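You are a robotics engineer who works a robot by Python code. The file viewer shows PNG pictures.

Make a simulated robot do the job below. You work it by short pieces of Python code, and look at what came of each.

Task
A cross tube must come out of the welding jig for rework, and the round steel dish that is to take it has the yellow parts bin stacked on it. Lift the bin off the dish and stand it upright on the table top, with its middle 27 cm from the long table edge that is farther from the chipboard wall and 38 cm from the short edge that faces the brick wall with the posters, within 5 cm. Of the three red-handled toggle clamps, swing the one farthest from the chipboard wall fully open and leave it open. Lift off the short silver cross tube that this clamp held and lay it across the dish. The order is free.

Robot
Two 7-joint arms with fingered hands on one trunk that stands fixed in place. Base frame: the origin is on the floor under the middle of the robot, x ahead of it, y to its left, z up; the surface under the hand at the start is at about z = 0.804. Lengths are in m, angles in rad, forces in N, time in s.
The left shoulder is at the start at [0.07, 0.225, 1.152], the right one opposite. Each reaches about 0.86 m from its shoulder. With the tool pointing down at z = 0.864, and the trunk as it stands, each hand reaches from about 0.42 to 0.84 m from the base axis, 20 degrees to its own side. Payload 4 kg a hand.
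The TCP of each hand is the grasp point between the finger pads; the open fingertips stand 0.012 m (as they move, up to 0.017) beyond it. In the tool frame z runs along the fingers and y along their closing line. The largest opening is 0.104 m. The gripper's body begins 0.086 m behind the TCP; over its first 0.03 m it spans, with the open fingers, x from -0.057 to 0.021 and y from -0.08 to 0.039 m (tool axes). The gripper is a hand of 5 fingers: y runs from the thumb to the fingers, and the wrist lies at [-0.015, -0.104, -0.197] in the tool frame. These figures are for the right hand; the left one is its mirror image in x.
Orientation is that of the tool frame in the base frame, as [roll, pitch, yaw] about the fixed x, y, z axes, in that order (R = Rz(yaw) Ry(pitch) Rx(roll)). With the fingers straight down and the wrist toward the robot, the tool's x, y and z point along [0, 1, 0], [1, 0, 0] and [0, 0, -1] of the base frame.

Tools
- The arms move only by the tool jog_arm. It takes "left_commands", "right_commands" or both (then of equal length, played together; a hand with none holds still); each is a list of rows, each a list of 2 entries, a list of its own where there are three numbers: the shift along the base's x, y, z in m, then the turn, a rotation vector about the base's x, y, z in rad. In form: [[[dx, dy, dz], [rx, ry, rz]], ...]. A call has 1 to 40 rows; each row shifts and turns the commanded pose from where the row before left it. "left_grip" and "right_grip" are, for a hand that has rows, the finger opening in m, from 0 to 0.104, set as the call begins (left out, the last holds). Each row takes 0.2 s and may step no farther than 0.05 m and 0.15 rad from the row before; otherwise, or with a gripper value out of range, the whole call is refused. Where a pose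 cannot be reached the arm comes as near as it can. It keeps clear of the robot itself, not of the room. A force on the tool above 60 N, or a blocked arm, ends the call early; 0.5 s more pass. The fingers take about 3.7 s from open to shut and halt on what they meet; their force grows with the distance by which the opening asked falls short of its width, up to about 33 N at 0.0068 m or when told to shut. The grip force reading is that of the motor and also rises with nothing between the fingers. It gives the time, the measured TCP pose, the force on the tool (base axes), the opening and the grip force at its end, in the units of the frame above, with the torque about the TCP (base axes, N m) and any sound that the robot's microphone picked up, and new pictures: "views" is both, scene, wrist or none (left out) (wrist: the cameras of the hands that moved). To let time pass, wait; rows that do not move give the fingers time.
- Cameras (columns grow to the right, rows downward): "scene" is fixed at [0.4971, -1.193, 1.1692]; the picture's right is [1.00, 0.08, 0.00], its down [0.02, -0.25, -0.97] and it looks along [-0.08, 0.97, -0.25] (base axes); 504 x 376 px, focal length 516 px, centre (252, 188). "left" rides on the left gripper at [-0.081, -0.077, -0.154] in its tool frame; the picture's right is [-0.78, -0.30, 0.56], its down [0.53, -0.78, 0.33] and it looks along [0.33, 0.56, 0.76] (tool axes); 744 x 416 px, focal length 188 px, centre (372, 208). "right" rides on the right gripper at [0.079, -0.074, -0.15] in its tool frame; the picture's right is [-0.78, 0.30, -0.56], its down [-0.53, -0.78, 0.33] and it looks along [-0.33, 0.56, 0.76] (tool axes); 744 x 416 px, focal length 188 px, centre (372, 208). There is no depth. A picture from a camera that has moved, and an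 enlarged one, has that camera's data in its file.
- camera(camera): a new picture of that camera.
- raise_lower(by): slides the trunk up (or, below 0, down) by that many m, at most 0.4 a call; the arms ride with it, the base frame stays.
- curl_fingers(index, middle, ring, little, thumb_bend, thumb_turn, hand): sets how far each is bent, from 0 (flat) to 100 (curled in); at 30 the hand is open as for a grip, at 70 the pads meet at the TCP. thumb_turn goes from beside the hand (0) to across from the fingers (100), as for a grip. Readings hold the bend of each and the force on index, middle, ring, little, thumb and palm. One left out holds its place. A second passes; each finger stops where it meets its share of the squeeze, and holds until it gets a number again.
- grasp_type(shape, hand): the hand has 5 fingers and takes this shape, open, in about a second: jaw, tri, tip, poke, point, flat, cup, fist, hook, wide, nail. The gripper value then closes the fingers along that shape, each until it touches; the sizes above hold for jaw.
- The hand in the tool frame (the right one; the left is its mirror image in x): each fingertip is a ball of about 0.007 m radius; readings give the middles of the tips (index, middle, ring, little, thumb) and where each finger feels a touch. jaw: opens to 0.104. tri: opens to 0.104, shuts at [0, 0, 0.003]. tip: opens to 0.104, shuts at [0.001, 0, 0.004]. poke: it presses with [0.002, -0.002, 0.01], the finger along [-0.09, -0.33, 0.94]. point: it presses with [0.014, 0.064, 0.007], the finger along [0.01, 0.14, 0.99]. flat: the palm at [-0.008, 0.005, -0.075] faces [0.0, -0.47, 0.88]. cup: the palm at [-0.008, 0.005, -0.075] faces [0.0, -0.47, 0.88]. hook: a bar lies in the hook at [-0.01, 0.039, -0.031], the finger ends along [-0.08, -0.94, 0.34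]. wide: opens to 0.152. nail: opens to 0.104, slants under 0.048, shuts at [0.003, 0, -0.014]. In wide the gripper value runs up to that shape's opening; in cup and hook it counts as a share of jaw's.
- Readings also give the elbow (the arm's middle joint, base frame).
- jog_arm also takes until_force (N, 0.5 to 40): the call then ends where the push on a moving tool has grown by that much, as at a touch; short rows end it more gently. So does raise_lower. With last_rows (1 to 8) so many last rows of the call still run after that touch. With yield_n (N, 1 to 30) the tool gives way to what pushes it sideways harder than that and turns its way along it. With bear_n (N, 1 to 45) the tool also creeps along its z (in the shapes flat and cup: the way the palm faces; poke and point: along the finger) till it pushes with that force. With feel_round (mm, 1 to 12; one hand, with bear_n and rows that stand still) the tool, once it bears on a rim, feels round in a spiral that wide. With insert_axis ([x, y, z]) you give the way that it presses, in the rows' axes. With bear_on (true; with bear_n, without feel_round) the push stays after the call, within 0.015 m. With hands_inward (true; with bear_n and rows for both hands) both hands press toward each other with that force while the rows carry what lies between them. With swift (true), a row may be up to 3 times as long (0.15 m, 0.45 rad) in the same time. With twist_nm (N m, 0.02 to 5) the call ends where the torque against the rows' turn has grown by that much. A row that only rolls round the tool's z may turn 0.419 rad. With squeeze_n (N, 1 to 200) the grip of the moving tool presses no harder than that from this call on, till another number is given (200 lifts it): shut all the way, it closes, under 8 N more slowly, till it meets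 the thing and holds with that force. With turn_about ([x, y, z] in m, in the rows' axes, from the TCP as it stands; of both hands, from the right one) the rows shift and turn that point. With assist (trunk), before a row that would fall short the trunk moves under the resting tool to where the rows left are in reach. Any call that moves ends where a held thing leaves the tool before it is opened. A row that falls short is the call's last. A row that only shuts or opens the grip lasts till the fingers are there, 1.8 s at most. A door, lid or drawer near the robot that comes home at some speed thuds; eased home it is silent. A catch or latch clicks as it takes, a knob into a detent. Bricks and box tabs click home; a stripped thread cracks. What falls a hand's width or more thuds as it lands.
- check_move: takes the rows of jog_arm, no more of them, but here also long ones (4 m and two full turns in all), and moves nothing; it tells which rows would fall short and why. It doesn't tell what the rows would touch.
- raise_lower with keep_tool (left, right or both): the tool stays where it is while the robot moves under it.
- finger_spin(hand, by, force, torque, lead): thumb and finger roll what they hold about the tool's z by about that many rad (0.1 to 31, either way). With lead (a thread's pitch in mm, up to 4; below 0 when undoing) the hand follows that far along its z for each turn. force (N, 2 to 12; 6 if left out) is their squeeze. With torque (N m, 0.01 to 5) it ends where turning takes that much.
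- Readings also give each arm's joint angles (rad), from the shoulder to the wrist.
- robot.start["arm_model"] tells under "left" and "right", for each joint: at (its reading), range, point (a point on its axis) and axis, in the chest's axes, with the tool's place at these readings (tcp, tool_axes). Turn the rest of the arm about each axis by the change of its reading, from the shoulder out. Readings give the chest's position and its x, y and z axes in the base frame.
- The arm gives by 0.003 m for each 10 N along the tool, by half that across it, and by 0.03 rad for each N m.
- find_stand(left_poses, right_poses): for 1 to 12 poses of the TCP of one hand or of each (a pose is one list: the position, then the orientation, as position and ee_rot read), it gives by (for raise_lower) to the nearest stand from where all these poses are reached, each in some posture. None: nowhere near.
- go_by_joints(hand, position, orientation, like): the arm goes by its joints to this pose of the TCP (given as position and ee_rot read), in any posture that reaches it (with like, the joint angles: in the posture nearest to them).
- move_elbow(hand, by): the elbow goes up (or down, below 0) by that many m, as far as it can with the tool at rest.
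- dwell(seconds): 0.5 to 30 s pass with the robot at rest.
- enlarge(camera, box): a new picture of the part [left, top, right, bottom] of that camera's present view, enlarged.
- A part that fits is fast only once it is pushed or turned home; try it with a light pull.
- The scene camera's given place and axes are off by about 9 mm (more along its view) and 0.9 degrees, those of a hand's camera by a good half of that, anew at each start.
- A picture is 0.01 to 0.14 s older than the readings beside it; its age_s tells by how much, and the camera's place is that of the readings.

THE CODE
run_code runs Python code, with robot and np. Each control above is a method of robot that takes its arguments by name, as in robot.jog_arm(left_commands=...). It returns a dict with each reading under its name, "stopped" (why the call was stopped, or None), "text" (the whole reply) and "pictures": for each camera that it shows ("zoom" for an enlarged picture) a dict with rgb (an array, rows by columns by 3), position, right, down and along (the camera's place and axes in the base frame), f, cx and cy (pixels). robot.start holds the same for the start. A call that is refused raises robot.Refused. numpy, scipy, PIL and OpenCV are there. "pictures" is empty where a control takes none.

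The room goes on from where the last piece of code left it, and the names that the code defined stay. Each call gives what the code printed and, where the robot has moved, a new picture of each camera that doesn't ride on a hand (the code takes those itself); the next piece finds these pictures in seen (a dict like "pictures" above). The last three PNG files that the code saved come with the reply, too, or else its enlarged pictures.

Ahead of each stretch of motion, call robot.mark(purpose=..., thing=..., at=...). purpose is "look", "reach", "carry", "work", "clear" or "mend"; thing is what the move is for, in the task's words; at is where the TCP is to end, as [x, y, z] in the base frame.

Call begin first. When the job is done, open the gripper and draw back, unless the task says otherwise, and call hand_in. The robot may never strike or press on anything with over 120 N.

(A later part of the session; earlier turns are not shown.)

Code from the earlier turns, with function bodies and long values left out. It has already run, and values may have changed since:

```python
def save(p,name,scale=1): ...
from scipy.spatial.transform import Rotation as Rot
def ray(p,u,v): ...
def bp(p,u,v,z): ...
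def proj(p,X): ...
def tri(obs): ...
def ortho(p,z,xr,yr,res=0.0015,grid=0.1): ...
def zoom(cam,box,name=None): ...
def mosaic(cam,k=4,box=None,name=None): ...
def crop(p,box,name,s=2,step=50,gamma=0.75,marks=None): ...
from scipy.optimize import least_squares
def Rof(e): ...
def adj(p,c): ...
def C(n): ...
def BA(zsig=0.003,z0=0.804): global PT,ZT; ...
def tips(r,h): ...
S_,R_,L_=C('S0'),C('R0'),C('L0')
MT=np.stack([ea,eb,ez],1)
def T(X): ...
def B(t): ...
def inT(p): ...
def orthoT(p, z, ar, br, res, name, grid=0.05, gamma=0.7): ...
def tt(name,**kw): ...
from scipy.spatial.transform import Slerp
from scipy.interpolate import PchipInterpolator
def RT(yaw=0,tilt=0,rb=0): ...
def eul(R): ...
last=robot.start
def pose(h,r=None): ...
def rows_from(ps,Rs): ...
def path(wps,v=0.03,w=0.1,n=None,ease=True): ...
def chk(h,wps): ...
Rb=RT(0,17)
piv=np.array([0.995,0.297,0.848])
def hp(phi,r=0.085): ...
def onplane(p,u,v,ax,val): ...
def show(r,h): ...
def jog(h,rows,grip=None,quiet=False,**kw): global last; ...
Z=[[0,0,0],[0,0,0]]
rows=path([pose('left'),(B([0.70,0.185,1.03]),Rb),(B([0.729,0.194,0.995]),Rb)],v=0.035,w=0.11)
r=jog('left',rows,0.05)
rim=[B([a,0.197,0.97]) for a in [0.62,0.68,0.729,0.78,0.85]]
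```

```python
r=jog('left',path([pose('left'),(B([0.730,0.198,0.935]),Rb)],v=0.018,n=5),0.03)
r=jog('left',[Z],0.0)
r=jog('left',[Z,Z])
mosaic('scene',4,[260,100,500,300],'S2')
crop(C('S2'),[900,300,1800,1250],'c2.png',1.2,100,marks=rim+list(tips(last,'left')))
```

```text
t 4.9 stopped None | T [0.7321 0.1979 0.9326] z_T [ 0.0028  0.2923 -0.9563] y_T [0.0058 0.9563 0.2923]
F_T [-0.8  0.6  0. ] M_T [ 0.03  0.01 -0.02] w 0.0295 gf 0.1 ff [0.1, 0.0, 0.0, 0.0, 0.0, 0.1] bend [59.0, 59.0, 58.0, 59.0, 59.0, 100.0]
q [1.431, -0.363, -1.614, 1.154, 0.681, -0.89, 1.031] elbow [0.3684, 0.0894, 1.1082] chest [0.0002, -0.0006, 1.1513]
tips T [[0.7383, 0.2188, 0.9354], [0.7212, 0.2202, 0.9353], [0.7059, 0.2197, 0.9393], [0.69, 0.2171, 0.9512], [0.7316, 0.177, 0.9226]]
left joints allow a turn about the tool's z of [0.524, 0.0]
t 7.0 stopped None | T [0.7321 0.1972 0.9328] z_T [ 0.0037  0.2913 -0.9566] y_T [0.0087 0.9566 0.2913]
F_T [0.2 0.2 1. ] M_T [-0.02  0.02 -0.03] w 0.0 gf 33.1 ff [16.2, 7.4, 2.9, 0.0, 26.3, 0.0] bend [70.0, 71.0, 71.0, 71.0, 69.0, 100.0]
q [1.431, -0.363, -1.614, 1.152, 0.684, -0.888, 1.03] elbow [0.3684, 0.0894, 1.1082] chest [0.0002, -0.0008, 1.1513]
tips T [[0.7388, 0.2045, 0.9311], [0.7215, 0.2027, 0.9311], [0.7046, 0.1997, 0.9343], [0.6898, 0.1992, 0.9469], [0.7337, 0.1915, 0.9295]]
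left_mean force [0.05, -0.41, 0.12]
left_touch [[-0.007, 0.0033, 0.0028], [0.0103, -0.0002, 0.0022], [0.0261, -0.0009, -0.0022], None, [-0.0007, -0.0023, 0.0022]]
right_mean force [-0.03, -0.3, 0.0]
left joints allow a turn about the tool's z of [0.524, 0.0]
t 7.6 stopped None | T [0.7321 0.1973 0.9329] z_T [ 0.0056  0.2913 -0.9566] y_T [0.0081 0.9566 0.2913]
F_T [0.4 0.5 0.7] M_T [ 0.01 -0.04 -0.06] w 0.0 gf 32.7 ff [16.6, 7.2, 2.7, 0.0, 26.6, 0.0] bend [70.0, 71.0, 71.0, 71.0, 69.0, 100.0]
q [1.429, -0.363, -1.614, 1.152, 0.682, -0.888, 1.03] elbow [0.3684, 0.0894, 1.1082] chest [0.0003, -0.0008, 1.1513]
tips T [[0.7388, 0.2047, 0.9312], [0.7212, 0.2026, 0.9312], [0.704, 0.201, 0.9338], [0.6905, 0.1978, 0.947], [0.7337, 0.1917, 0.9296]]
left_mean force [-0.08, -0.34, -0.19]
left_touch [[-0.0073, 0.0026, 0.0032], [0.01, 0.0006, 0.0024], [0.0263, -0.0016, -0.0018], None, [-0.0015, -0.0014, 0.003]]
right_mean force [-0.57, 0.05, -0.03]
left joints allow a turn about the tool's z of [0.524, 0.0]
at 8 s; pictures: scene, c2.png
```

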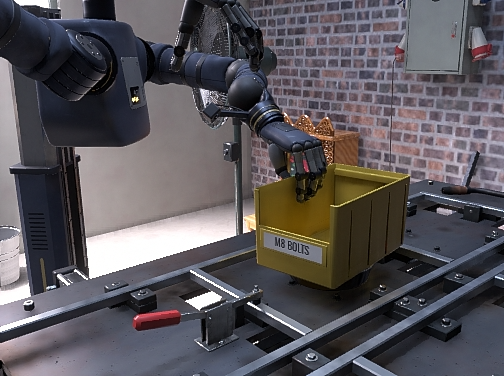

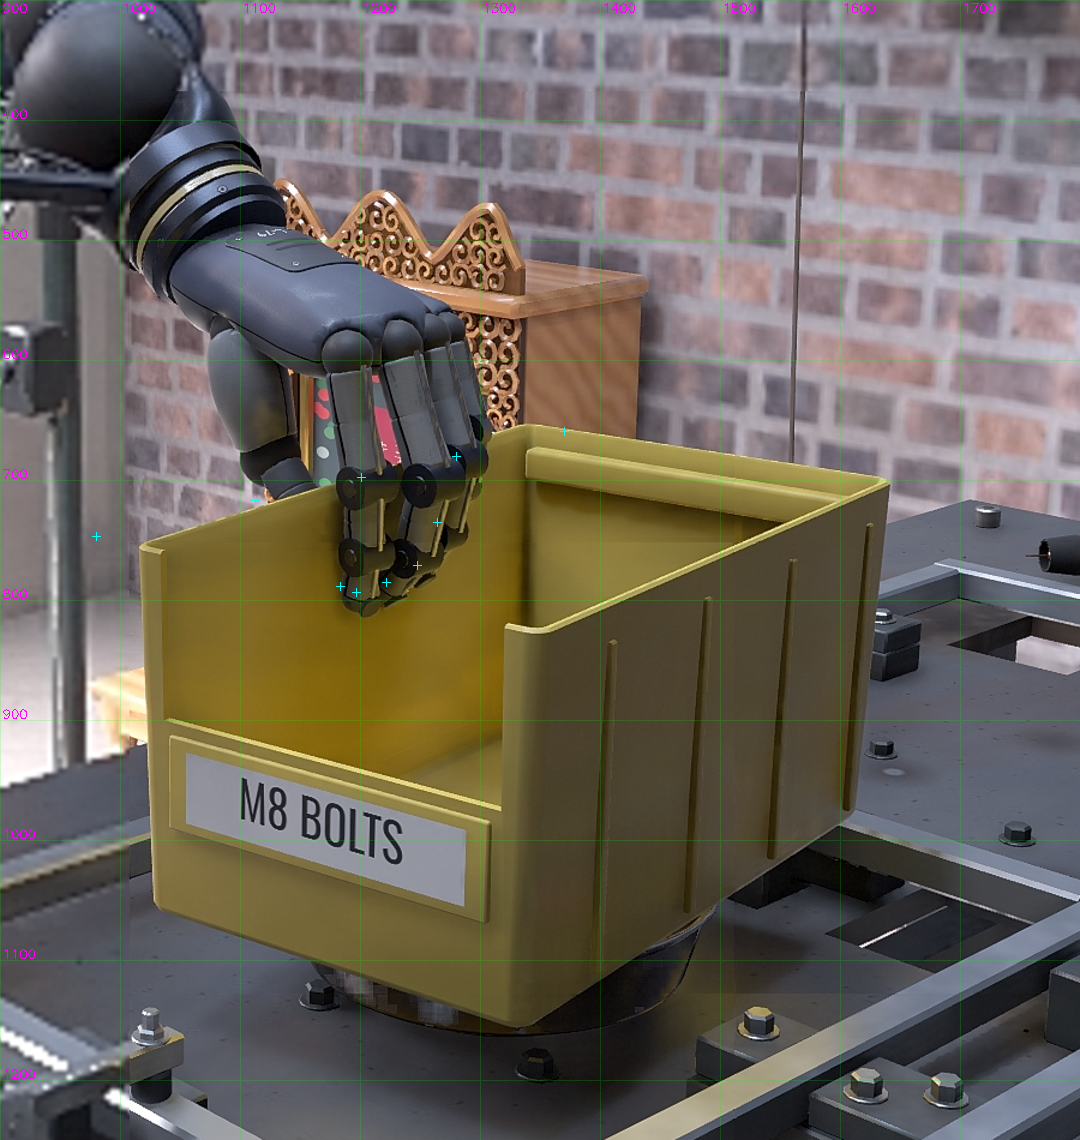

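```python
robot.mark(purpose='carry',thing='yellow parts bin',at=B([0.396,0.198,0.892]).tolist())
r=jog('left',[[[0,0,dz],[0,0,0]] for dz in [0.003,0.006,0.009,0.012,0.012,0.008]])
mosaic('scene',4,[240,100,500,300],'S3');mosaic('right',4,[200,110,550,310],'R3')
crop(C('S3'),[900,300,1800,1250],'c1.png',1.4,50)
crop(C('R3'),[1000,400,1700,1150],'c2.png',1.6,50)
```

```text
t 9.3 stopped None | T [0.7316 0.196  0.9832] z_T [ 0.0044  0.2903 -0.9569] y_T [0.0043 0.9569 0.2903]
F_T [ 0.   0.3 -3.7] M_T [-0.21 -0.02 -0.02] w 0.0 gf 32.6 ff [20.8, 7.0, 2.5, 0.0, 30.3, 0.1] bend [70.0, 71.0, 71.0, 71.0, 69.0, 100.0]
q [1.506, -0.356, -1.531, 1.18, 0.763, -0.958, 0.974] elbow [0.3727, 0.0913, 1.1332] chest [0.0005, -0.0008, 1.1513]
tips T [[0.7383, 0.2033, 0.9815], [0.7207, 0.2012, 0.9815], [0.7035, 0.1996, 0.9841], [0.69, 0.1963, 0.9973], [0.7332, 0.1903, 0.9799]]
left_touch [[-0.0067, 0.0032, 0.0013], [0.0096, 0.0004, 0.0011], [0.0272, -0.0019, -0.002], None, [-0.0015, -0.0025, 0.0033]]
left joints allow a turn about the tool's z of [0.873, 0.0]
at 9 s; pictures: scene, c1.png, c2.png
```

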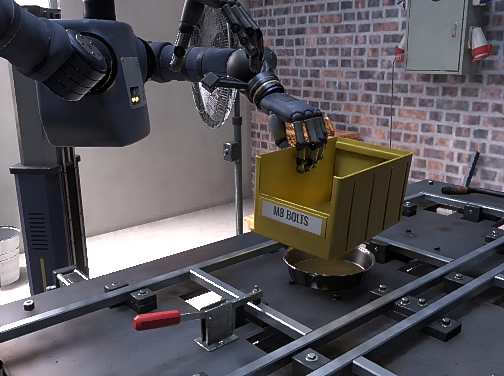

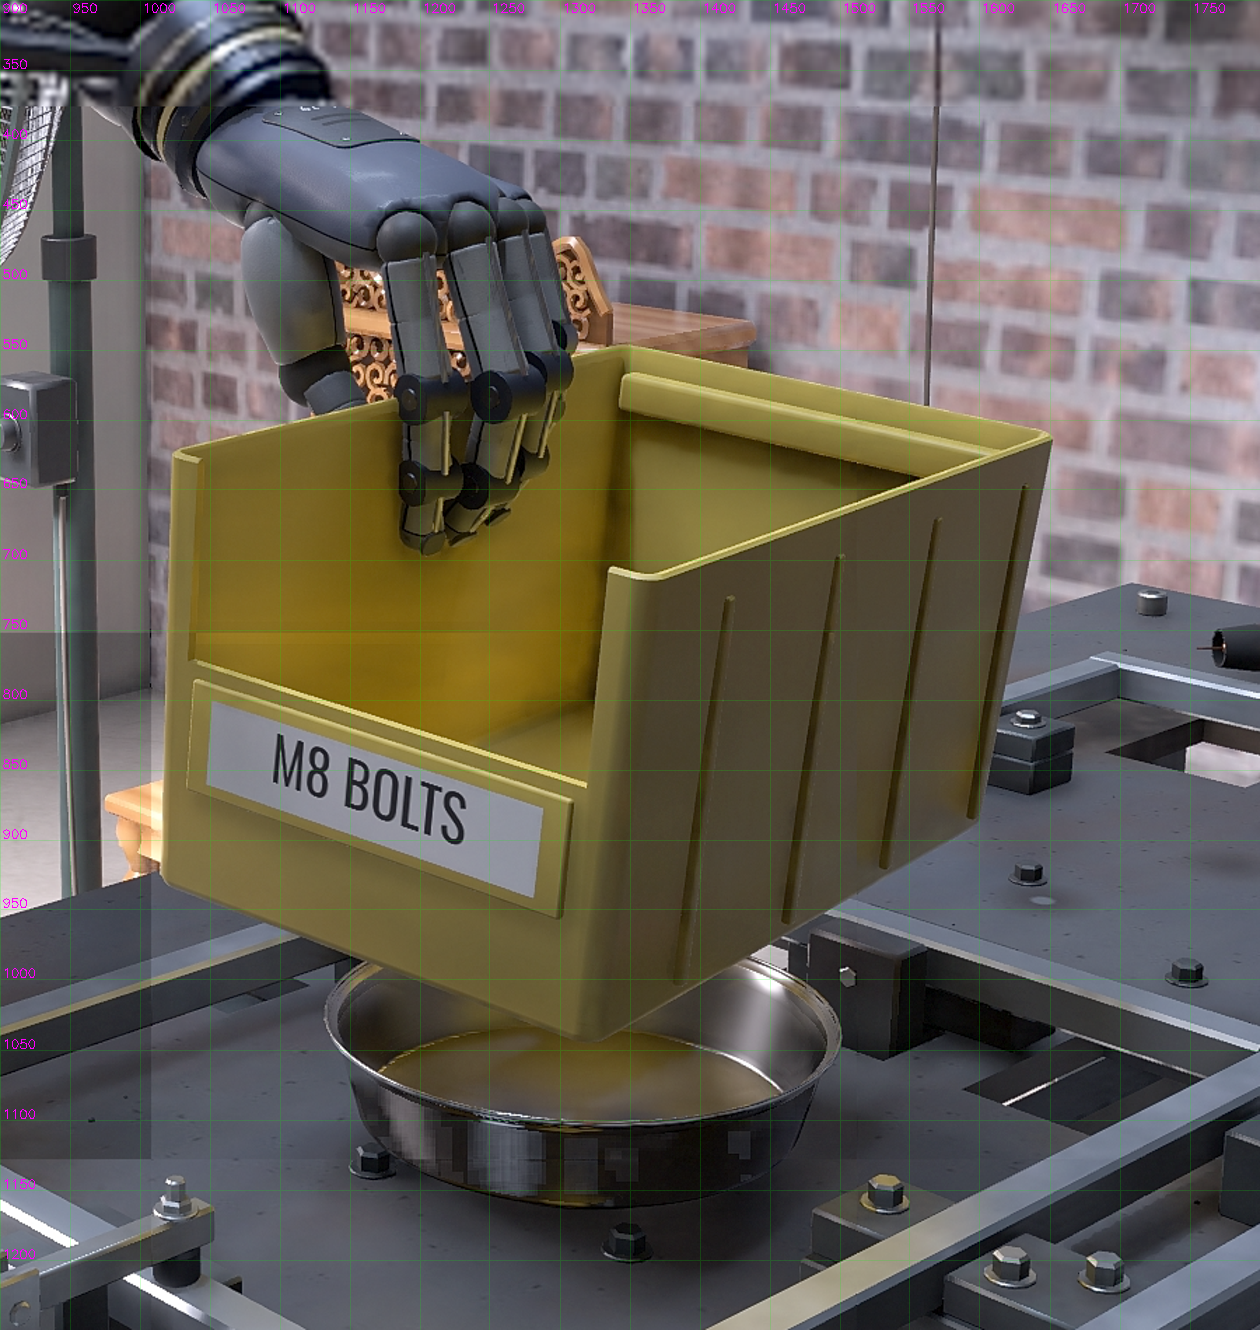

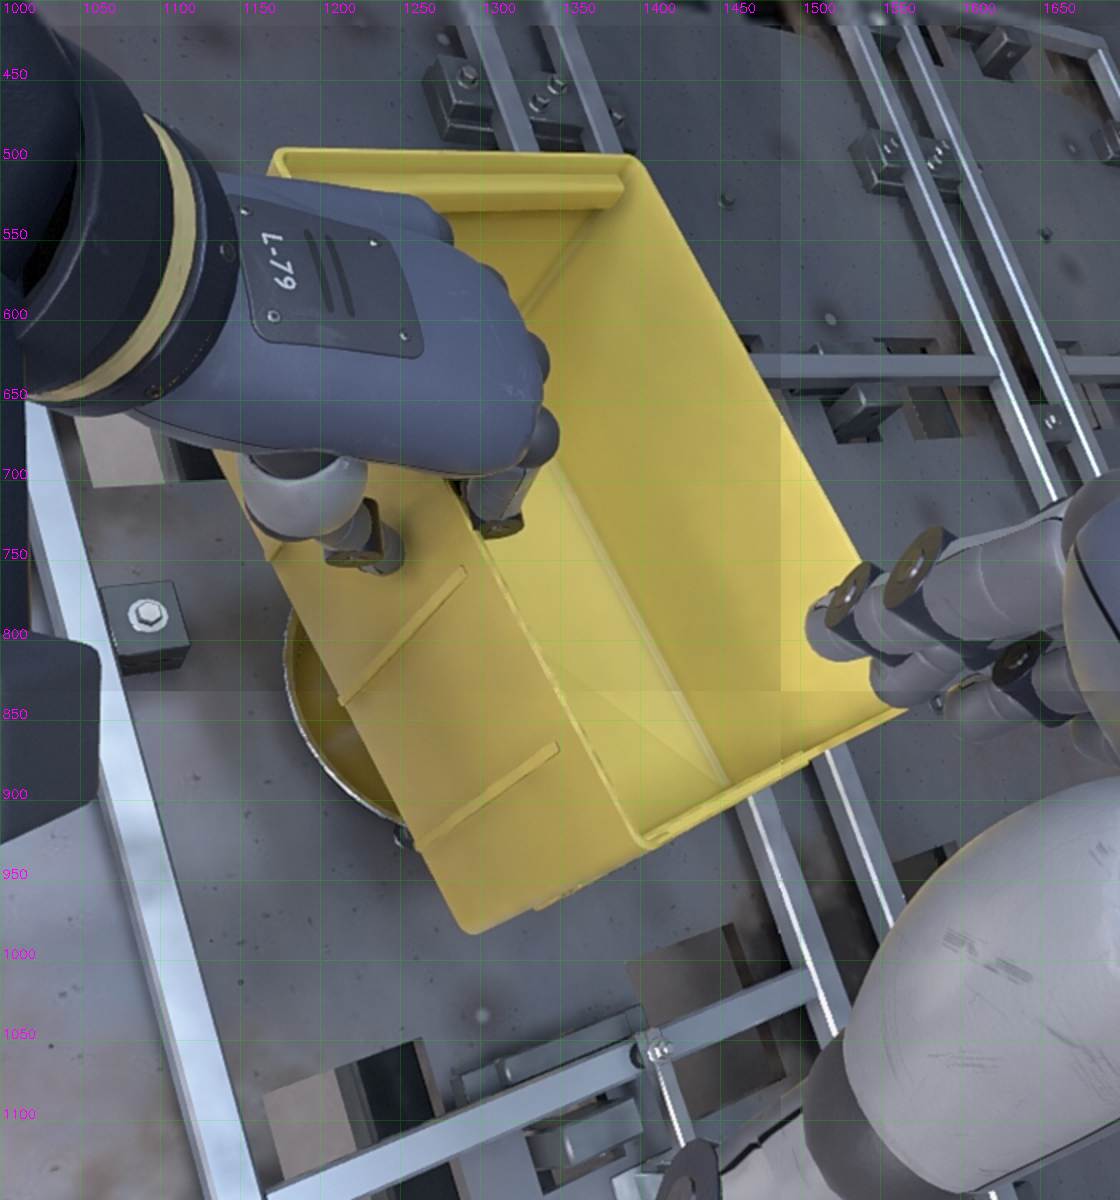

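```python
c0=np.array([0.735,0.27,0.845])
BM={'bnt':[0.6202,0.197,0.970],'bft':[0.6197,0.3422,0.970],'fnt':[0.8496,0.1973,0.9696],'fft':[0.8508,0.3406,0.9696],'fnb':[0.8471,0.1997,0.8469]}
BM={k:np.array(v)-c0 for k,v in BM.items()}
BM['ffb']=onplane(S_,1248,1159,2,0.8455)-c0; BM['bfb']=onplane(S_,1620,1005,2,0.847)-c0
print(BM)
def fitbin(obs,x0):
    def f(x):
        R=Rot.from_rotvec(x[3:]).as_matrix()
        return np.ravel([proj(C(c),B(x[:3]+R@BM[k]))-np.array(uv) for c,k,uv in obs])
    s=least_squares(f,x0);print('pos',s.x[:3],'rot deg',np.degrees(s.x[3:]),np.round(s.fun,1));return s.x
def s3(u,v): return (900+u/1.4,300+v/1.4)
def r3(u,v): return (1000+u/1.6,400+v/1.6)
xb=fitbin([('S3','bnt',s3(626,347)),('S3','bft',s3(1050,435)),('S3','fnt',s3(177,453)),('S3','fft',s3(645,578)),('S3','fnb',s3(162,880)),('S3','ffb',s3(590,1040)),('S3','bfb',s3(977,820)),
 ('R3','bnt',r3(280,150)),('R3','bft',r3(635,159)),('R3','fnt',r3(645,846)),('R3','fnb',r3(467,932))],[0.735,0.27,0.89,0,0,0])
Rbin=Rot.from_rotvec(xb[3:]).as_matrix()
pl,Rl=pose('left')
rel=Rbin.T@(T(pl)-xb[:3]); Rl2=MT@Rbin.T@MT.T@Rl
print(rel, MT.T@Rl2)
goal=np.array([0.40,0.27,ZT])+rel; print(goal)
chk('left',[pose('left'),(B(goal+[0.05,0,0.095]),Rl2),(B(goal+[0,0,0.06]),Rl2),(B(goal),Rl2)])
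```

```text
{'bnt': array([-0.1148, -0.073 ,  0.125 ]), 'bft': array([-0.1153,  0.0722,  0.125 ]), 'fnt': array([ 0.1146, -0.0727,  0.1246]), 'fft': array([0.1158, 0.0706, 0.1246]), 'fnb': array([ 0.1121, -0.0703,  0.0019]), 'ffb': array([0.11  , 0.0672, 0.0005]), 'bfb': array([-0.1081,  0.0724,  0.002 ])}
pos [0.724  0.2625 0.8906] rot deg [-5.0985 -0.7132 10.1958] [-1.5 -2.8  0.  -2.4  0.7  0.2 -0.9 -0.4  0.8 -0.1 -0.9  1.3  1.5  3.9
 -0.9  1.5 -0.2 -0.7  0.8 -2.  -0.6  0.4]
[-0.0039 -0.0748  0.0862] [[-0.9832  0.1752  0.0516]
 [ 0.1818  0.9113  0.3695]
 [ 0.0177  0.3726 -0.9278]]
[0.3961 0.1952 0.8898]
every row is in reach
left fingertips at the last pose, as now bent (base frame): [[0.739, -0.113, 0.889], [0.752, -0.101, 0.889], [0.764, -0.089, 0.893], [0.774, -0.079, 0.905], [0.736, -0.1, 0.887]]
at 9 s; pictures: scene
```

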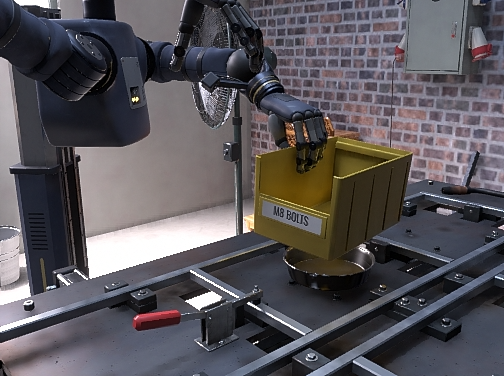

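```python
r=jog('left',path([pose('left'),(B(goal+[0.055,0,0.09]),Rl2),(B(goal+[0,0,0.045]),Rl2)],v=0.028,w=0.08))
mosaic('scene',4,[260,100,500,280],'S4');mosaic('right',4,[200,0,500,200],'R4');mosaic('left',4,[200,110,550,400],'L4')
def binpts(r):
    p,R=pose('left',r); Rb_=MT.T@R@Rl2.T@MT
    return [B(T(p)+Rb_@(v-rel)) for v in BM.values()]
crop(C('S4'),[1200,400,2016,1128],'c1.png',1.6,50,marks=binpts(last))
crop(C('R4'),[800,100,1500,750],'c2.png',1.6,50,marks=binpts(last))
crop(C('L4'),[900,416,2300,1500],'c3.png',1,100,marks=binpts(last))
```

```text
t 12.8 stopped None | T [0.3953 0.1961 0.9355] z_T [ 0.0476  0.3699 -0.9279] y_T [0.1742 0.9116 0.3723]
F_T [-0.7 -0.3 -3.6] M_T [-0.25  0.01 -0.02] w 0.0 gf 33.1 ff [21.3, 7.3, 2.4, 0.7, 32.0, 0.0] bend [70.0, 71.0, 71.0, 71.0, 69.0, 100.0]
q [1.346, 0.028, -1.267, 0.709, 1.656, -0.63, -0.562] elbow [0.3932, 0.2149, 1.0801] chest [0.0012, -0.0007, 1.1487]
tips T [[0.4032, 0.2024, 0.9343], [0.3855, 0.2034, 0.9345], [0.3695, 0.2037, 0.9375], [0.3551, 0.204, 0.9506], [0.3951, 0.1909, 0.9319]]
left_touch [[-0.0068, 0.0032, 0.0013], [0.0098, 0.0003, 0.0014], [0.0264, -0.0016, -0.0023], [0.0403, 0.0016, -0.0141], [0.0, -0.0019, 0.0029]]
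left joints allow a turn about the tool's z of [0.175, 0.0]
at 13 s; pictures: scene, c1.png, c2.png, c3.png
```

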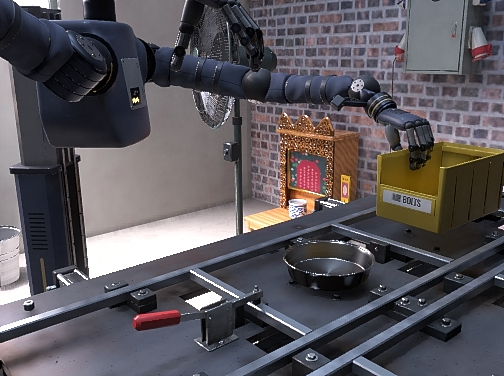

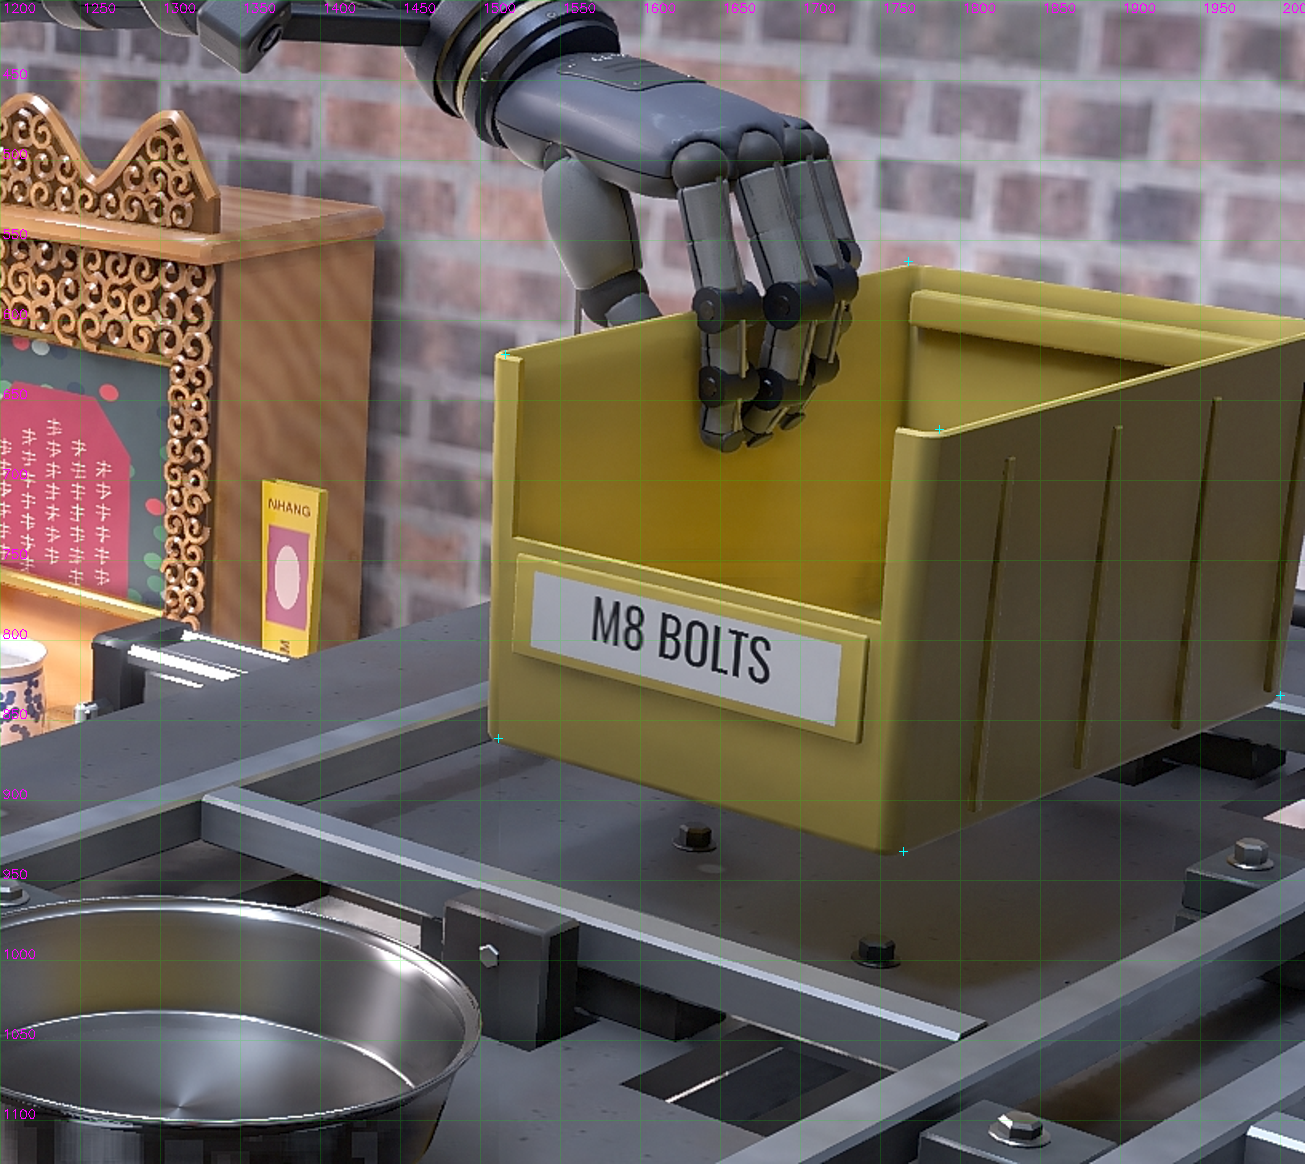

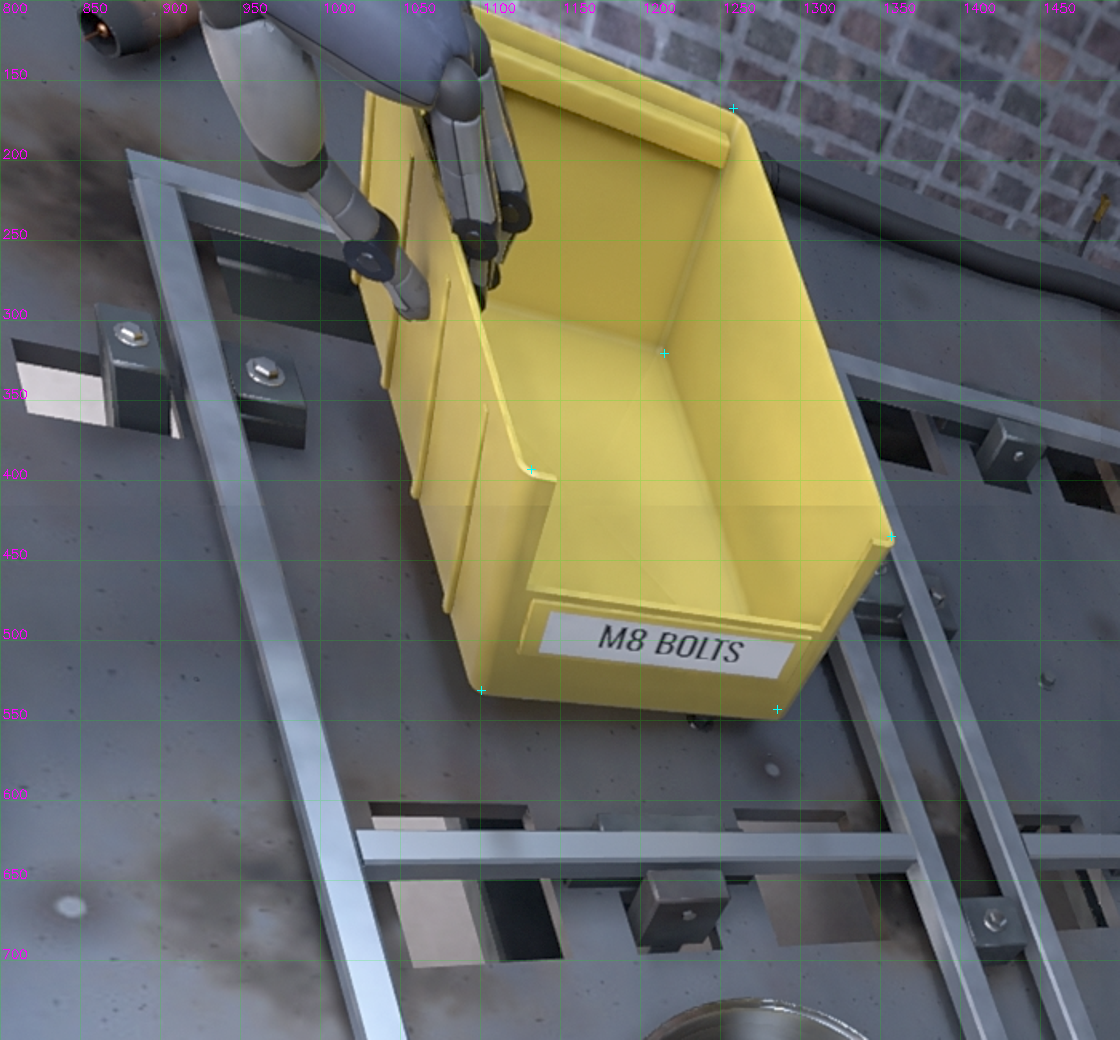

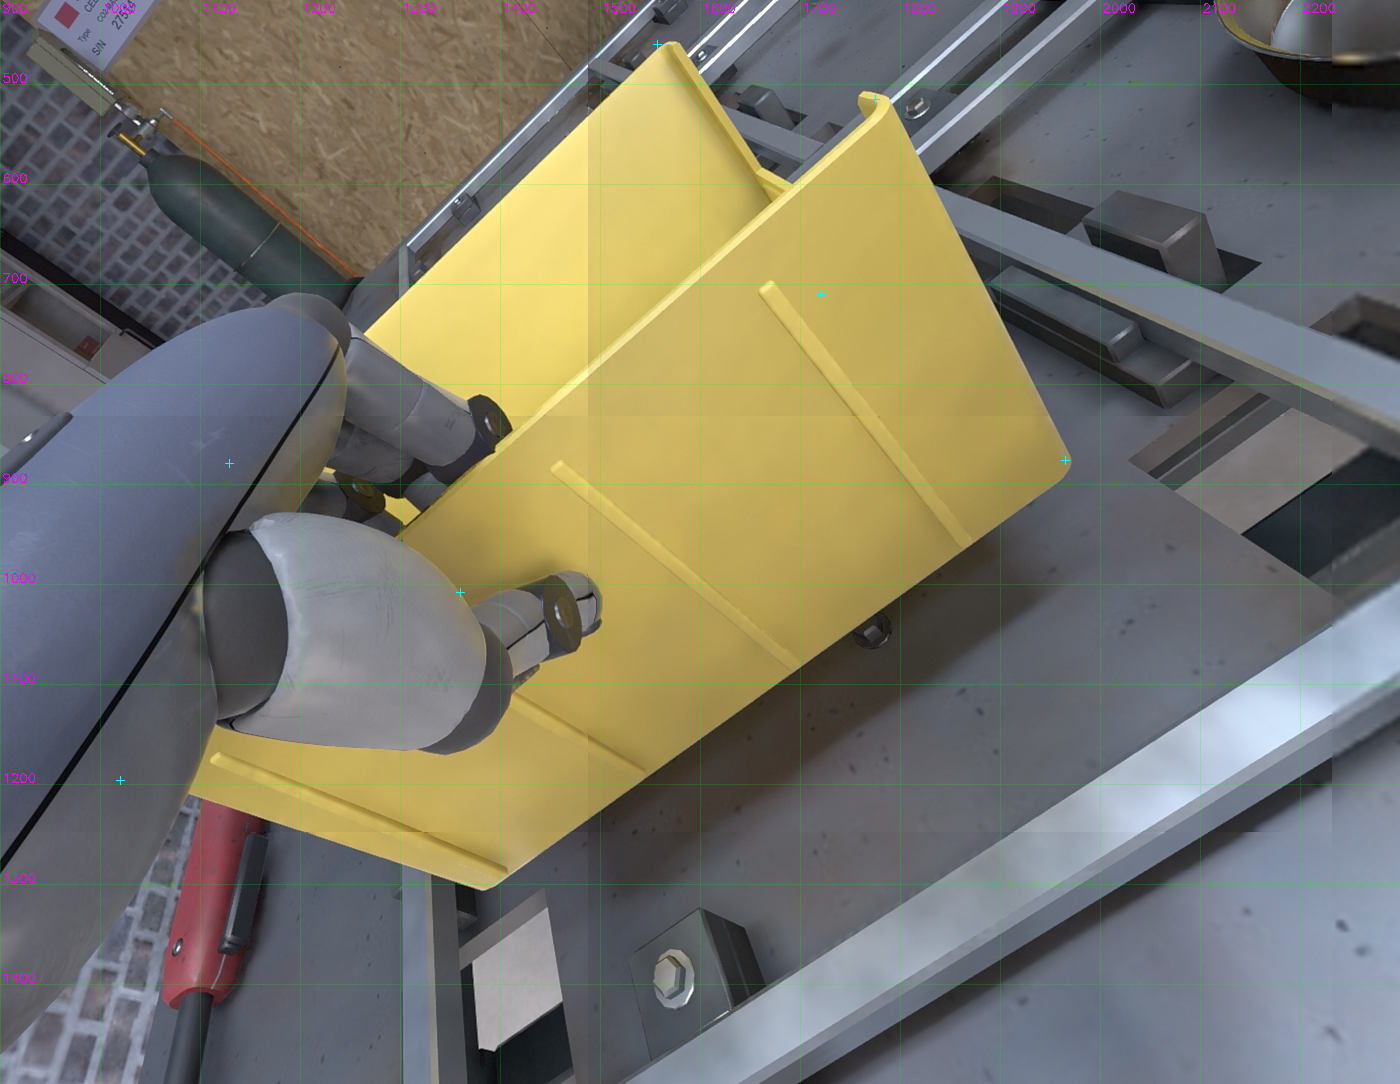

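```python
r=jog('left',[[[0,0,-dz],[0,0,0]] for dz in [0.005]*7+[0.003]*3+[0.002]*3],until_force=4)
mosaic('scene',4,[260,100,500,280],'S5');mosaic('left',4,[200,110,550,400],'L5')
print(T(binpts(last)))
crop(C('S5'),[1200,400,2016,1128],'c1.png',1.6,50,marks=binpts(last))
crop(C('L5'),[900,416,2300,1600],'c3.png',1,100,marks=binpts(last))
```

```text
t 16.0 stopped stopped in row 13 (left hand): the force on the tool changed by as much as was asked; the commanded pose now lies on the row's line, as far along as the tool got | T [0.3946 0.1968 0.8898] z_T [ 0.0464  0.3701 -0.9278] y_T [0.1737 0.9117 0.3723]
F_T [ 0.1  0.8 -1.1] M_T [-0.23 -0.08  0.  ] w 0.0 gf 32.9 ff [20.9, 7.0, 1.8, 1.8, 31.5, 0.0] bend [70.0, 71.0, 71.0, 72.0, 69.0, 100.0]
q [1.272, -0.007, -1.248, 0.632, 1.693, -0.585, -0.688] elbow [0.3876, 0.2027, 1.0588] chest [-0.0009, -0.0006, 1.1519]
tips T [[0.4024, 0.203, 0.8886], [0.3847, 0.204, 0.8888], [0.3687, 0.2043, 0.8918], [0.3526, 0.2031, 0.9043], [0.3942, 0.1915, 0.8856]]
left_touch [[-0.0068, 0.0028, 0.0021], [0.01, 0.0002, 0.001], [0.025, -0.002, -0.0022], [0.0402, 0.0002, -0.015], [-0.0002, -0.0018, 0.0035]]
left joints allow a turn about the tool's z of [0.0, 0.0]
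stopped in row 13 (left hand) the force on the tool changed by as much as was asked; the commanded pose now lies on the row's line, as far along as the tool got
[[0.2838 0.1982 0.929 ]
 [0.2828 0.3434 0.9291]
 [0.5132 0.1993 0.9277]
 [0.5139 0.3426 0.9277]
 [0.5102 0.2018 0.805 ]
 [0.5076 0.3392 0.8037]
 [0.2895 0.3437 0.8061]]
at 16 s; pictures: scene, c1.png, c3.png
```

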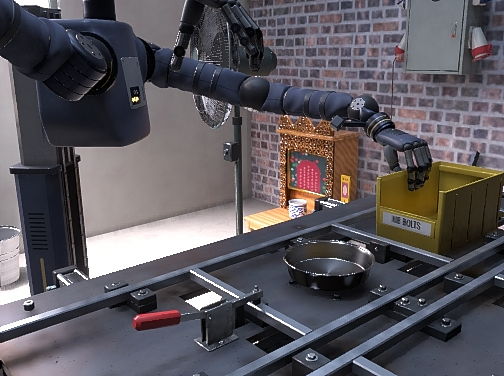

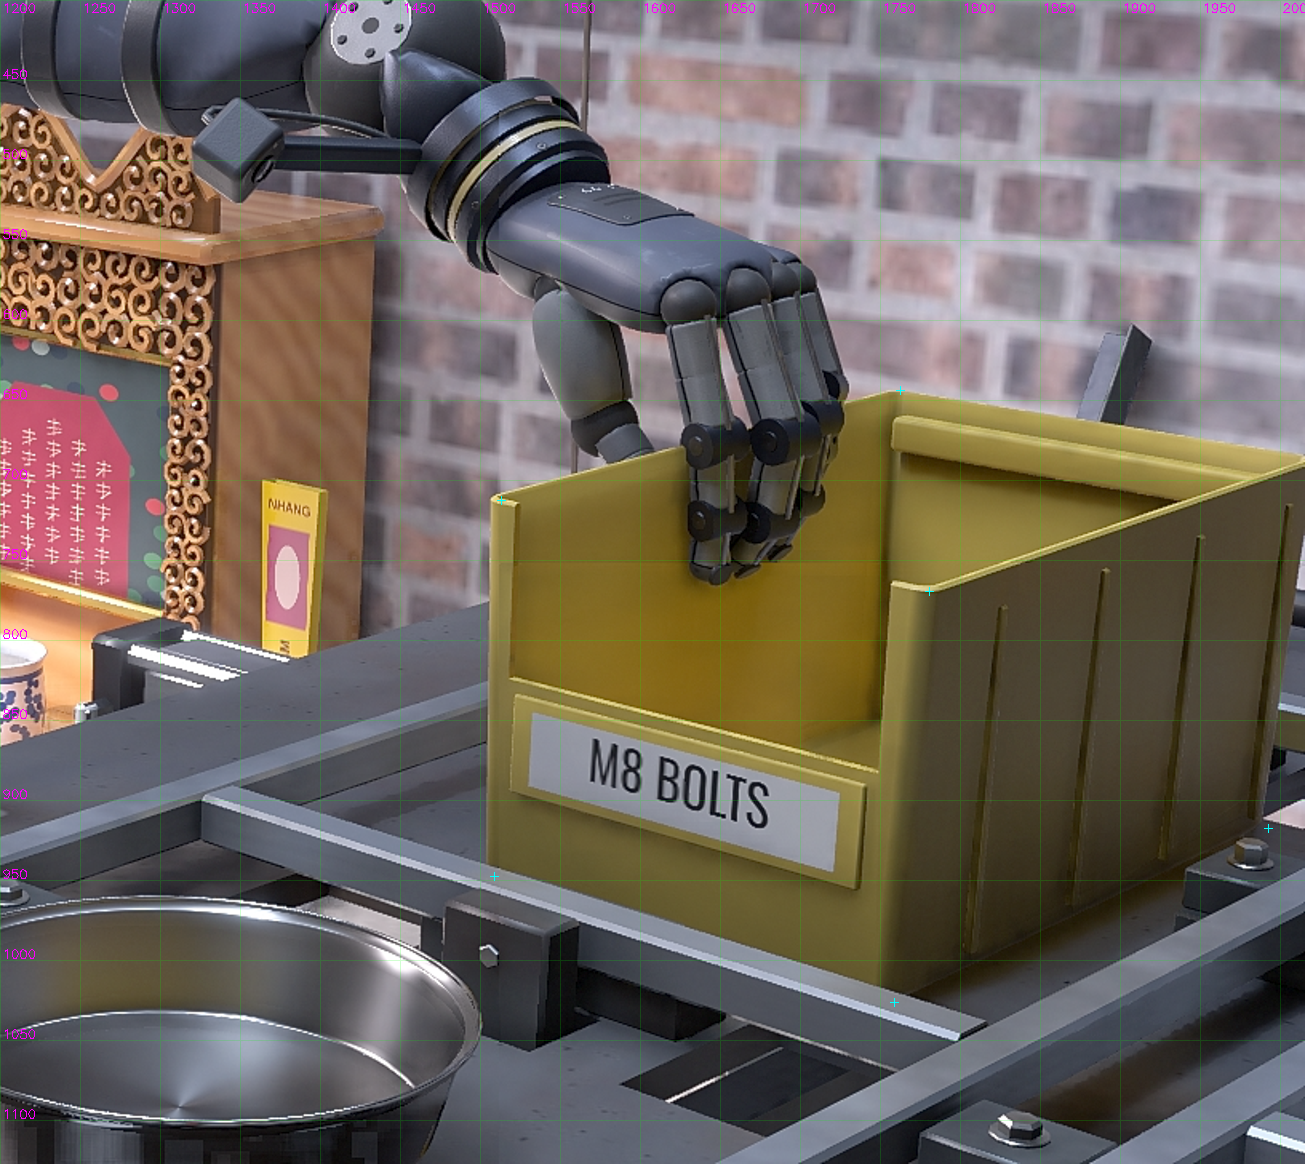

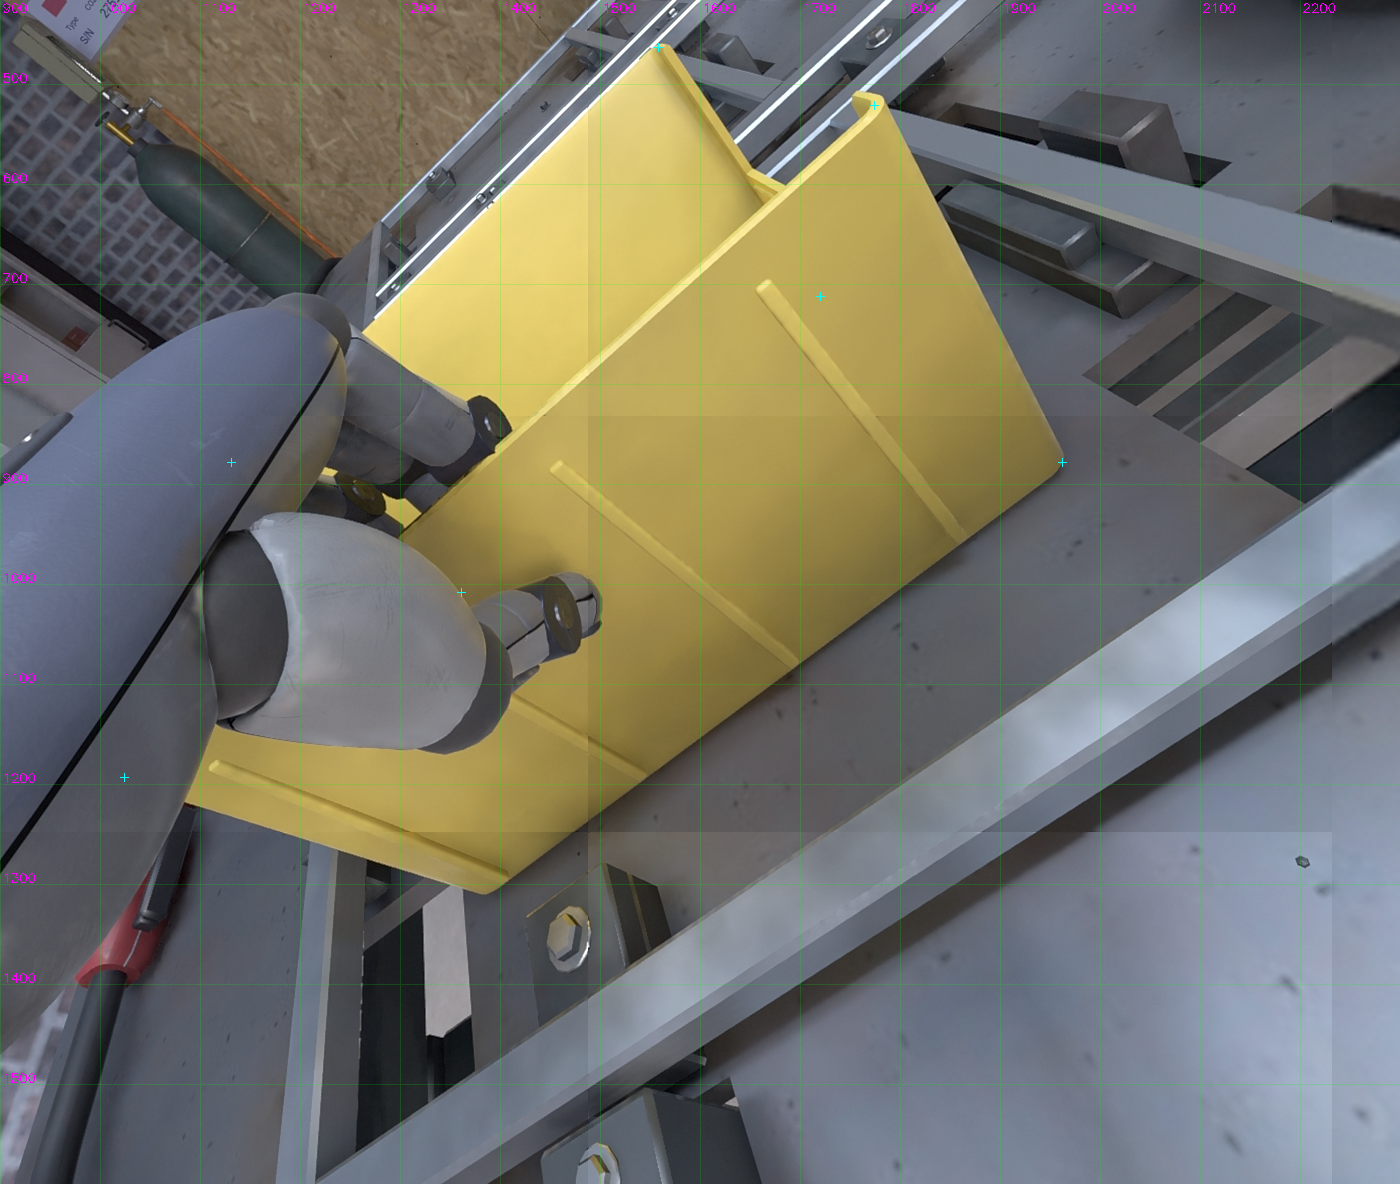

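```python
pl,Rl=pose('left')
end=B([0.46,0.08,1.06])
q=dict(C('L5'));q['position']=q['position']+end-pl
print(proj(q,[B([0.735,0.27,0.845]),hp(12),hp(90),B([0.914,0.15,0.83])])/4)
robot.mark(purpose='clear',thing='yellow parts bin',at=end.tolist())
r=jog('left',[Z],0.036)
pl,Rl=pose('left')
r=jog('left',path([(pl,Rl),(B(T(pl)+[0,-0.003,0.085]),Rl),(end,Rl)],v=0.03))
mosaic('scene',4,[0,100,500,376],'S6');mosaic('left',4,[200,0,744,310],'L6');mosaic('right',4,[200,0,550,416],'R6')
bp5=[B(np.array([0.398,0.27,ZT])+v) for v in BM.values()]
crop(C('S6'),[1000,400,2016,1250],'c1.png',1.5,50,marks=bp5)
crop(C('L6'),[1200,0,2976,1250],'c2.png',1,100,marks=bp5)
crop(C('R6'),[900,150,1600,1050],'c3.png',1.6,50,marks=bp5)
```

```text
[[510.0664 158.3122]
 [657.7848  15.8047]
 [613.3385  13.9764]
 [691.3326 100.6178]]
t 17.4 stopped None | T [0.3944 0.1966 0.8896] z_T [ 0.0458  0.3692 -0.9282] y_T [0.1728 0.9123 0.3714]
F_T [-0.3 -0.1 -0.6] M_T [ 0.    0.01 -0.02] w 0.0367 gf 0.1 ff [0.0, 0.1, 0.1, 0.1, 0.0, 0.1] bend [56.0, 56.0, 56.0, 56.0, 55.0, 100.0]
q [1.272, -0.005, -1.248, 0.634, 1.693, -0.585, -0.689] elbow [0.3876, 0.2027, 1.0588] chest [-0.001, -0.0006, 1.1519]
tips T [[0.4043, 0.2198, 0.895], [0.388, 0.2231, 0.8958], [0.3711, 0.2239, 0.8991], [0.3565, 0.2257, 0.9117], [0.3903, 0.1741, 0.8774]]
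left_mean force [0.13, -0.34, -0.18]
right_mean force [0.01, 0.06, 0.23]
left joints allow a turn about the tool's z of [0.0, 0.0]
t 20.6 stopped None | T [0.4611 0.0812 1.0612] z_T [ 0.048   0.3688 -0.9283] y_T [0.173  0.9122 0.3714]
F_T [ 1.3 -0.4 -0.2] M_T [ 0.02 -0.01  0.02] w 0.0367 gf 0.1 ff [0.1, 0.1, 0.0, 0.0, 0.0, 0.0] bend [56.0, 56.0, 56.0, 56.0, 55.0, 100.0]
q [1.566, 0.438, -1.401, 1.578, 1.323, -0.731, 0.257] elbow [0.3807, 0.3474, 1.1522] chest [-0.0005, -0.0, 1.1506]
tips T [[0.4711, 0.1044, 1.0666], [0.4548, 0.1078, 1.0673], [0.4379, 0.1086, 1.0707], [0.4233, 0.1104, 1.0832], [0.4571, 0.0588, 1.049]]
left joints allow a turn about the tool's z of [1.745, -2.967]
at 21 s; pictures: scene, c1.png, c2.png, c3.png
```

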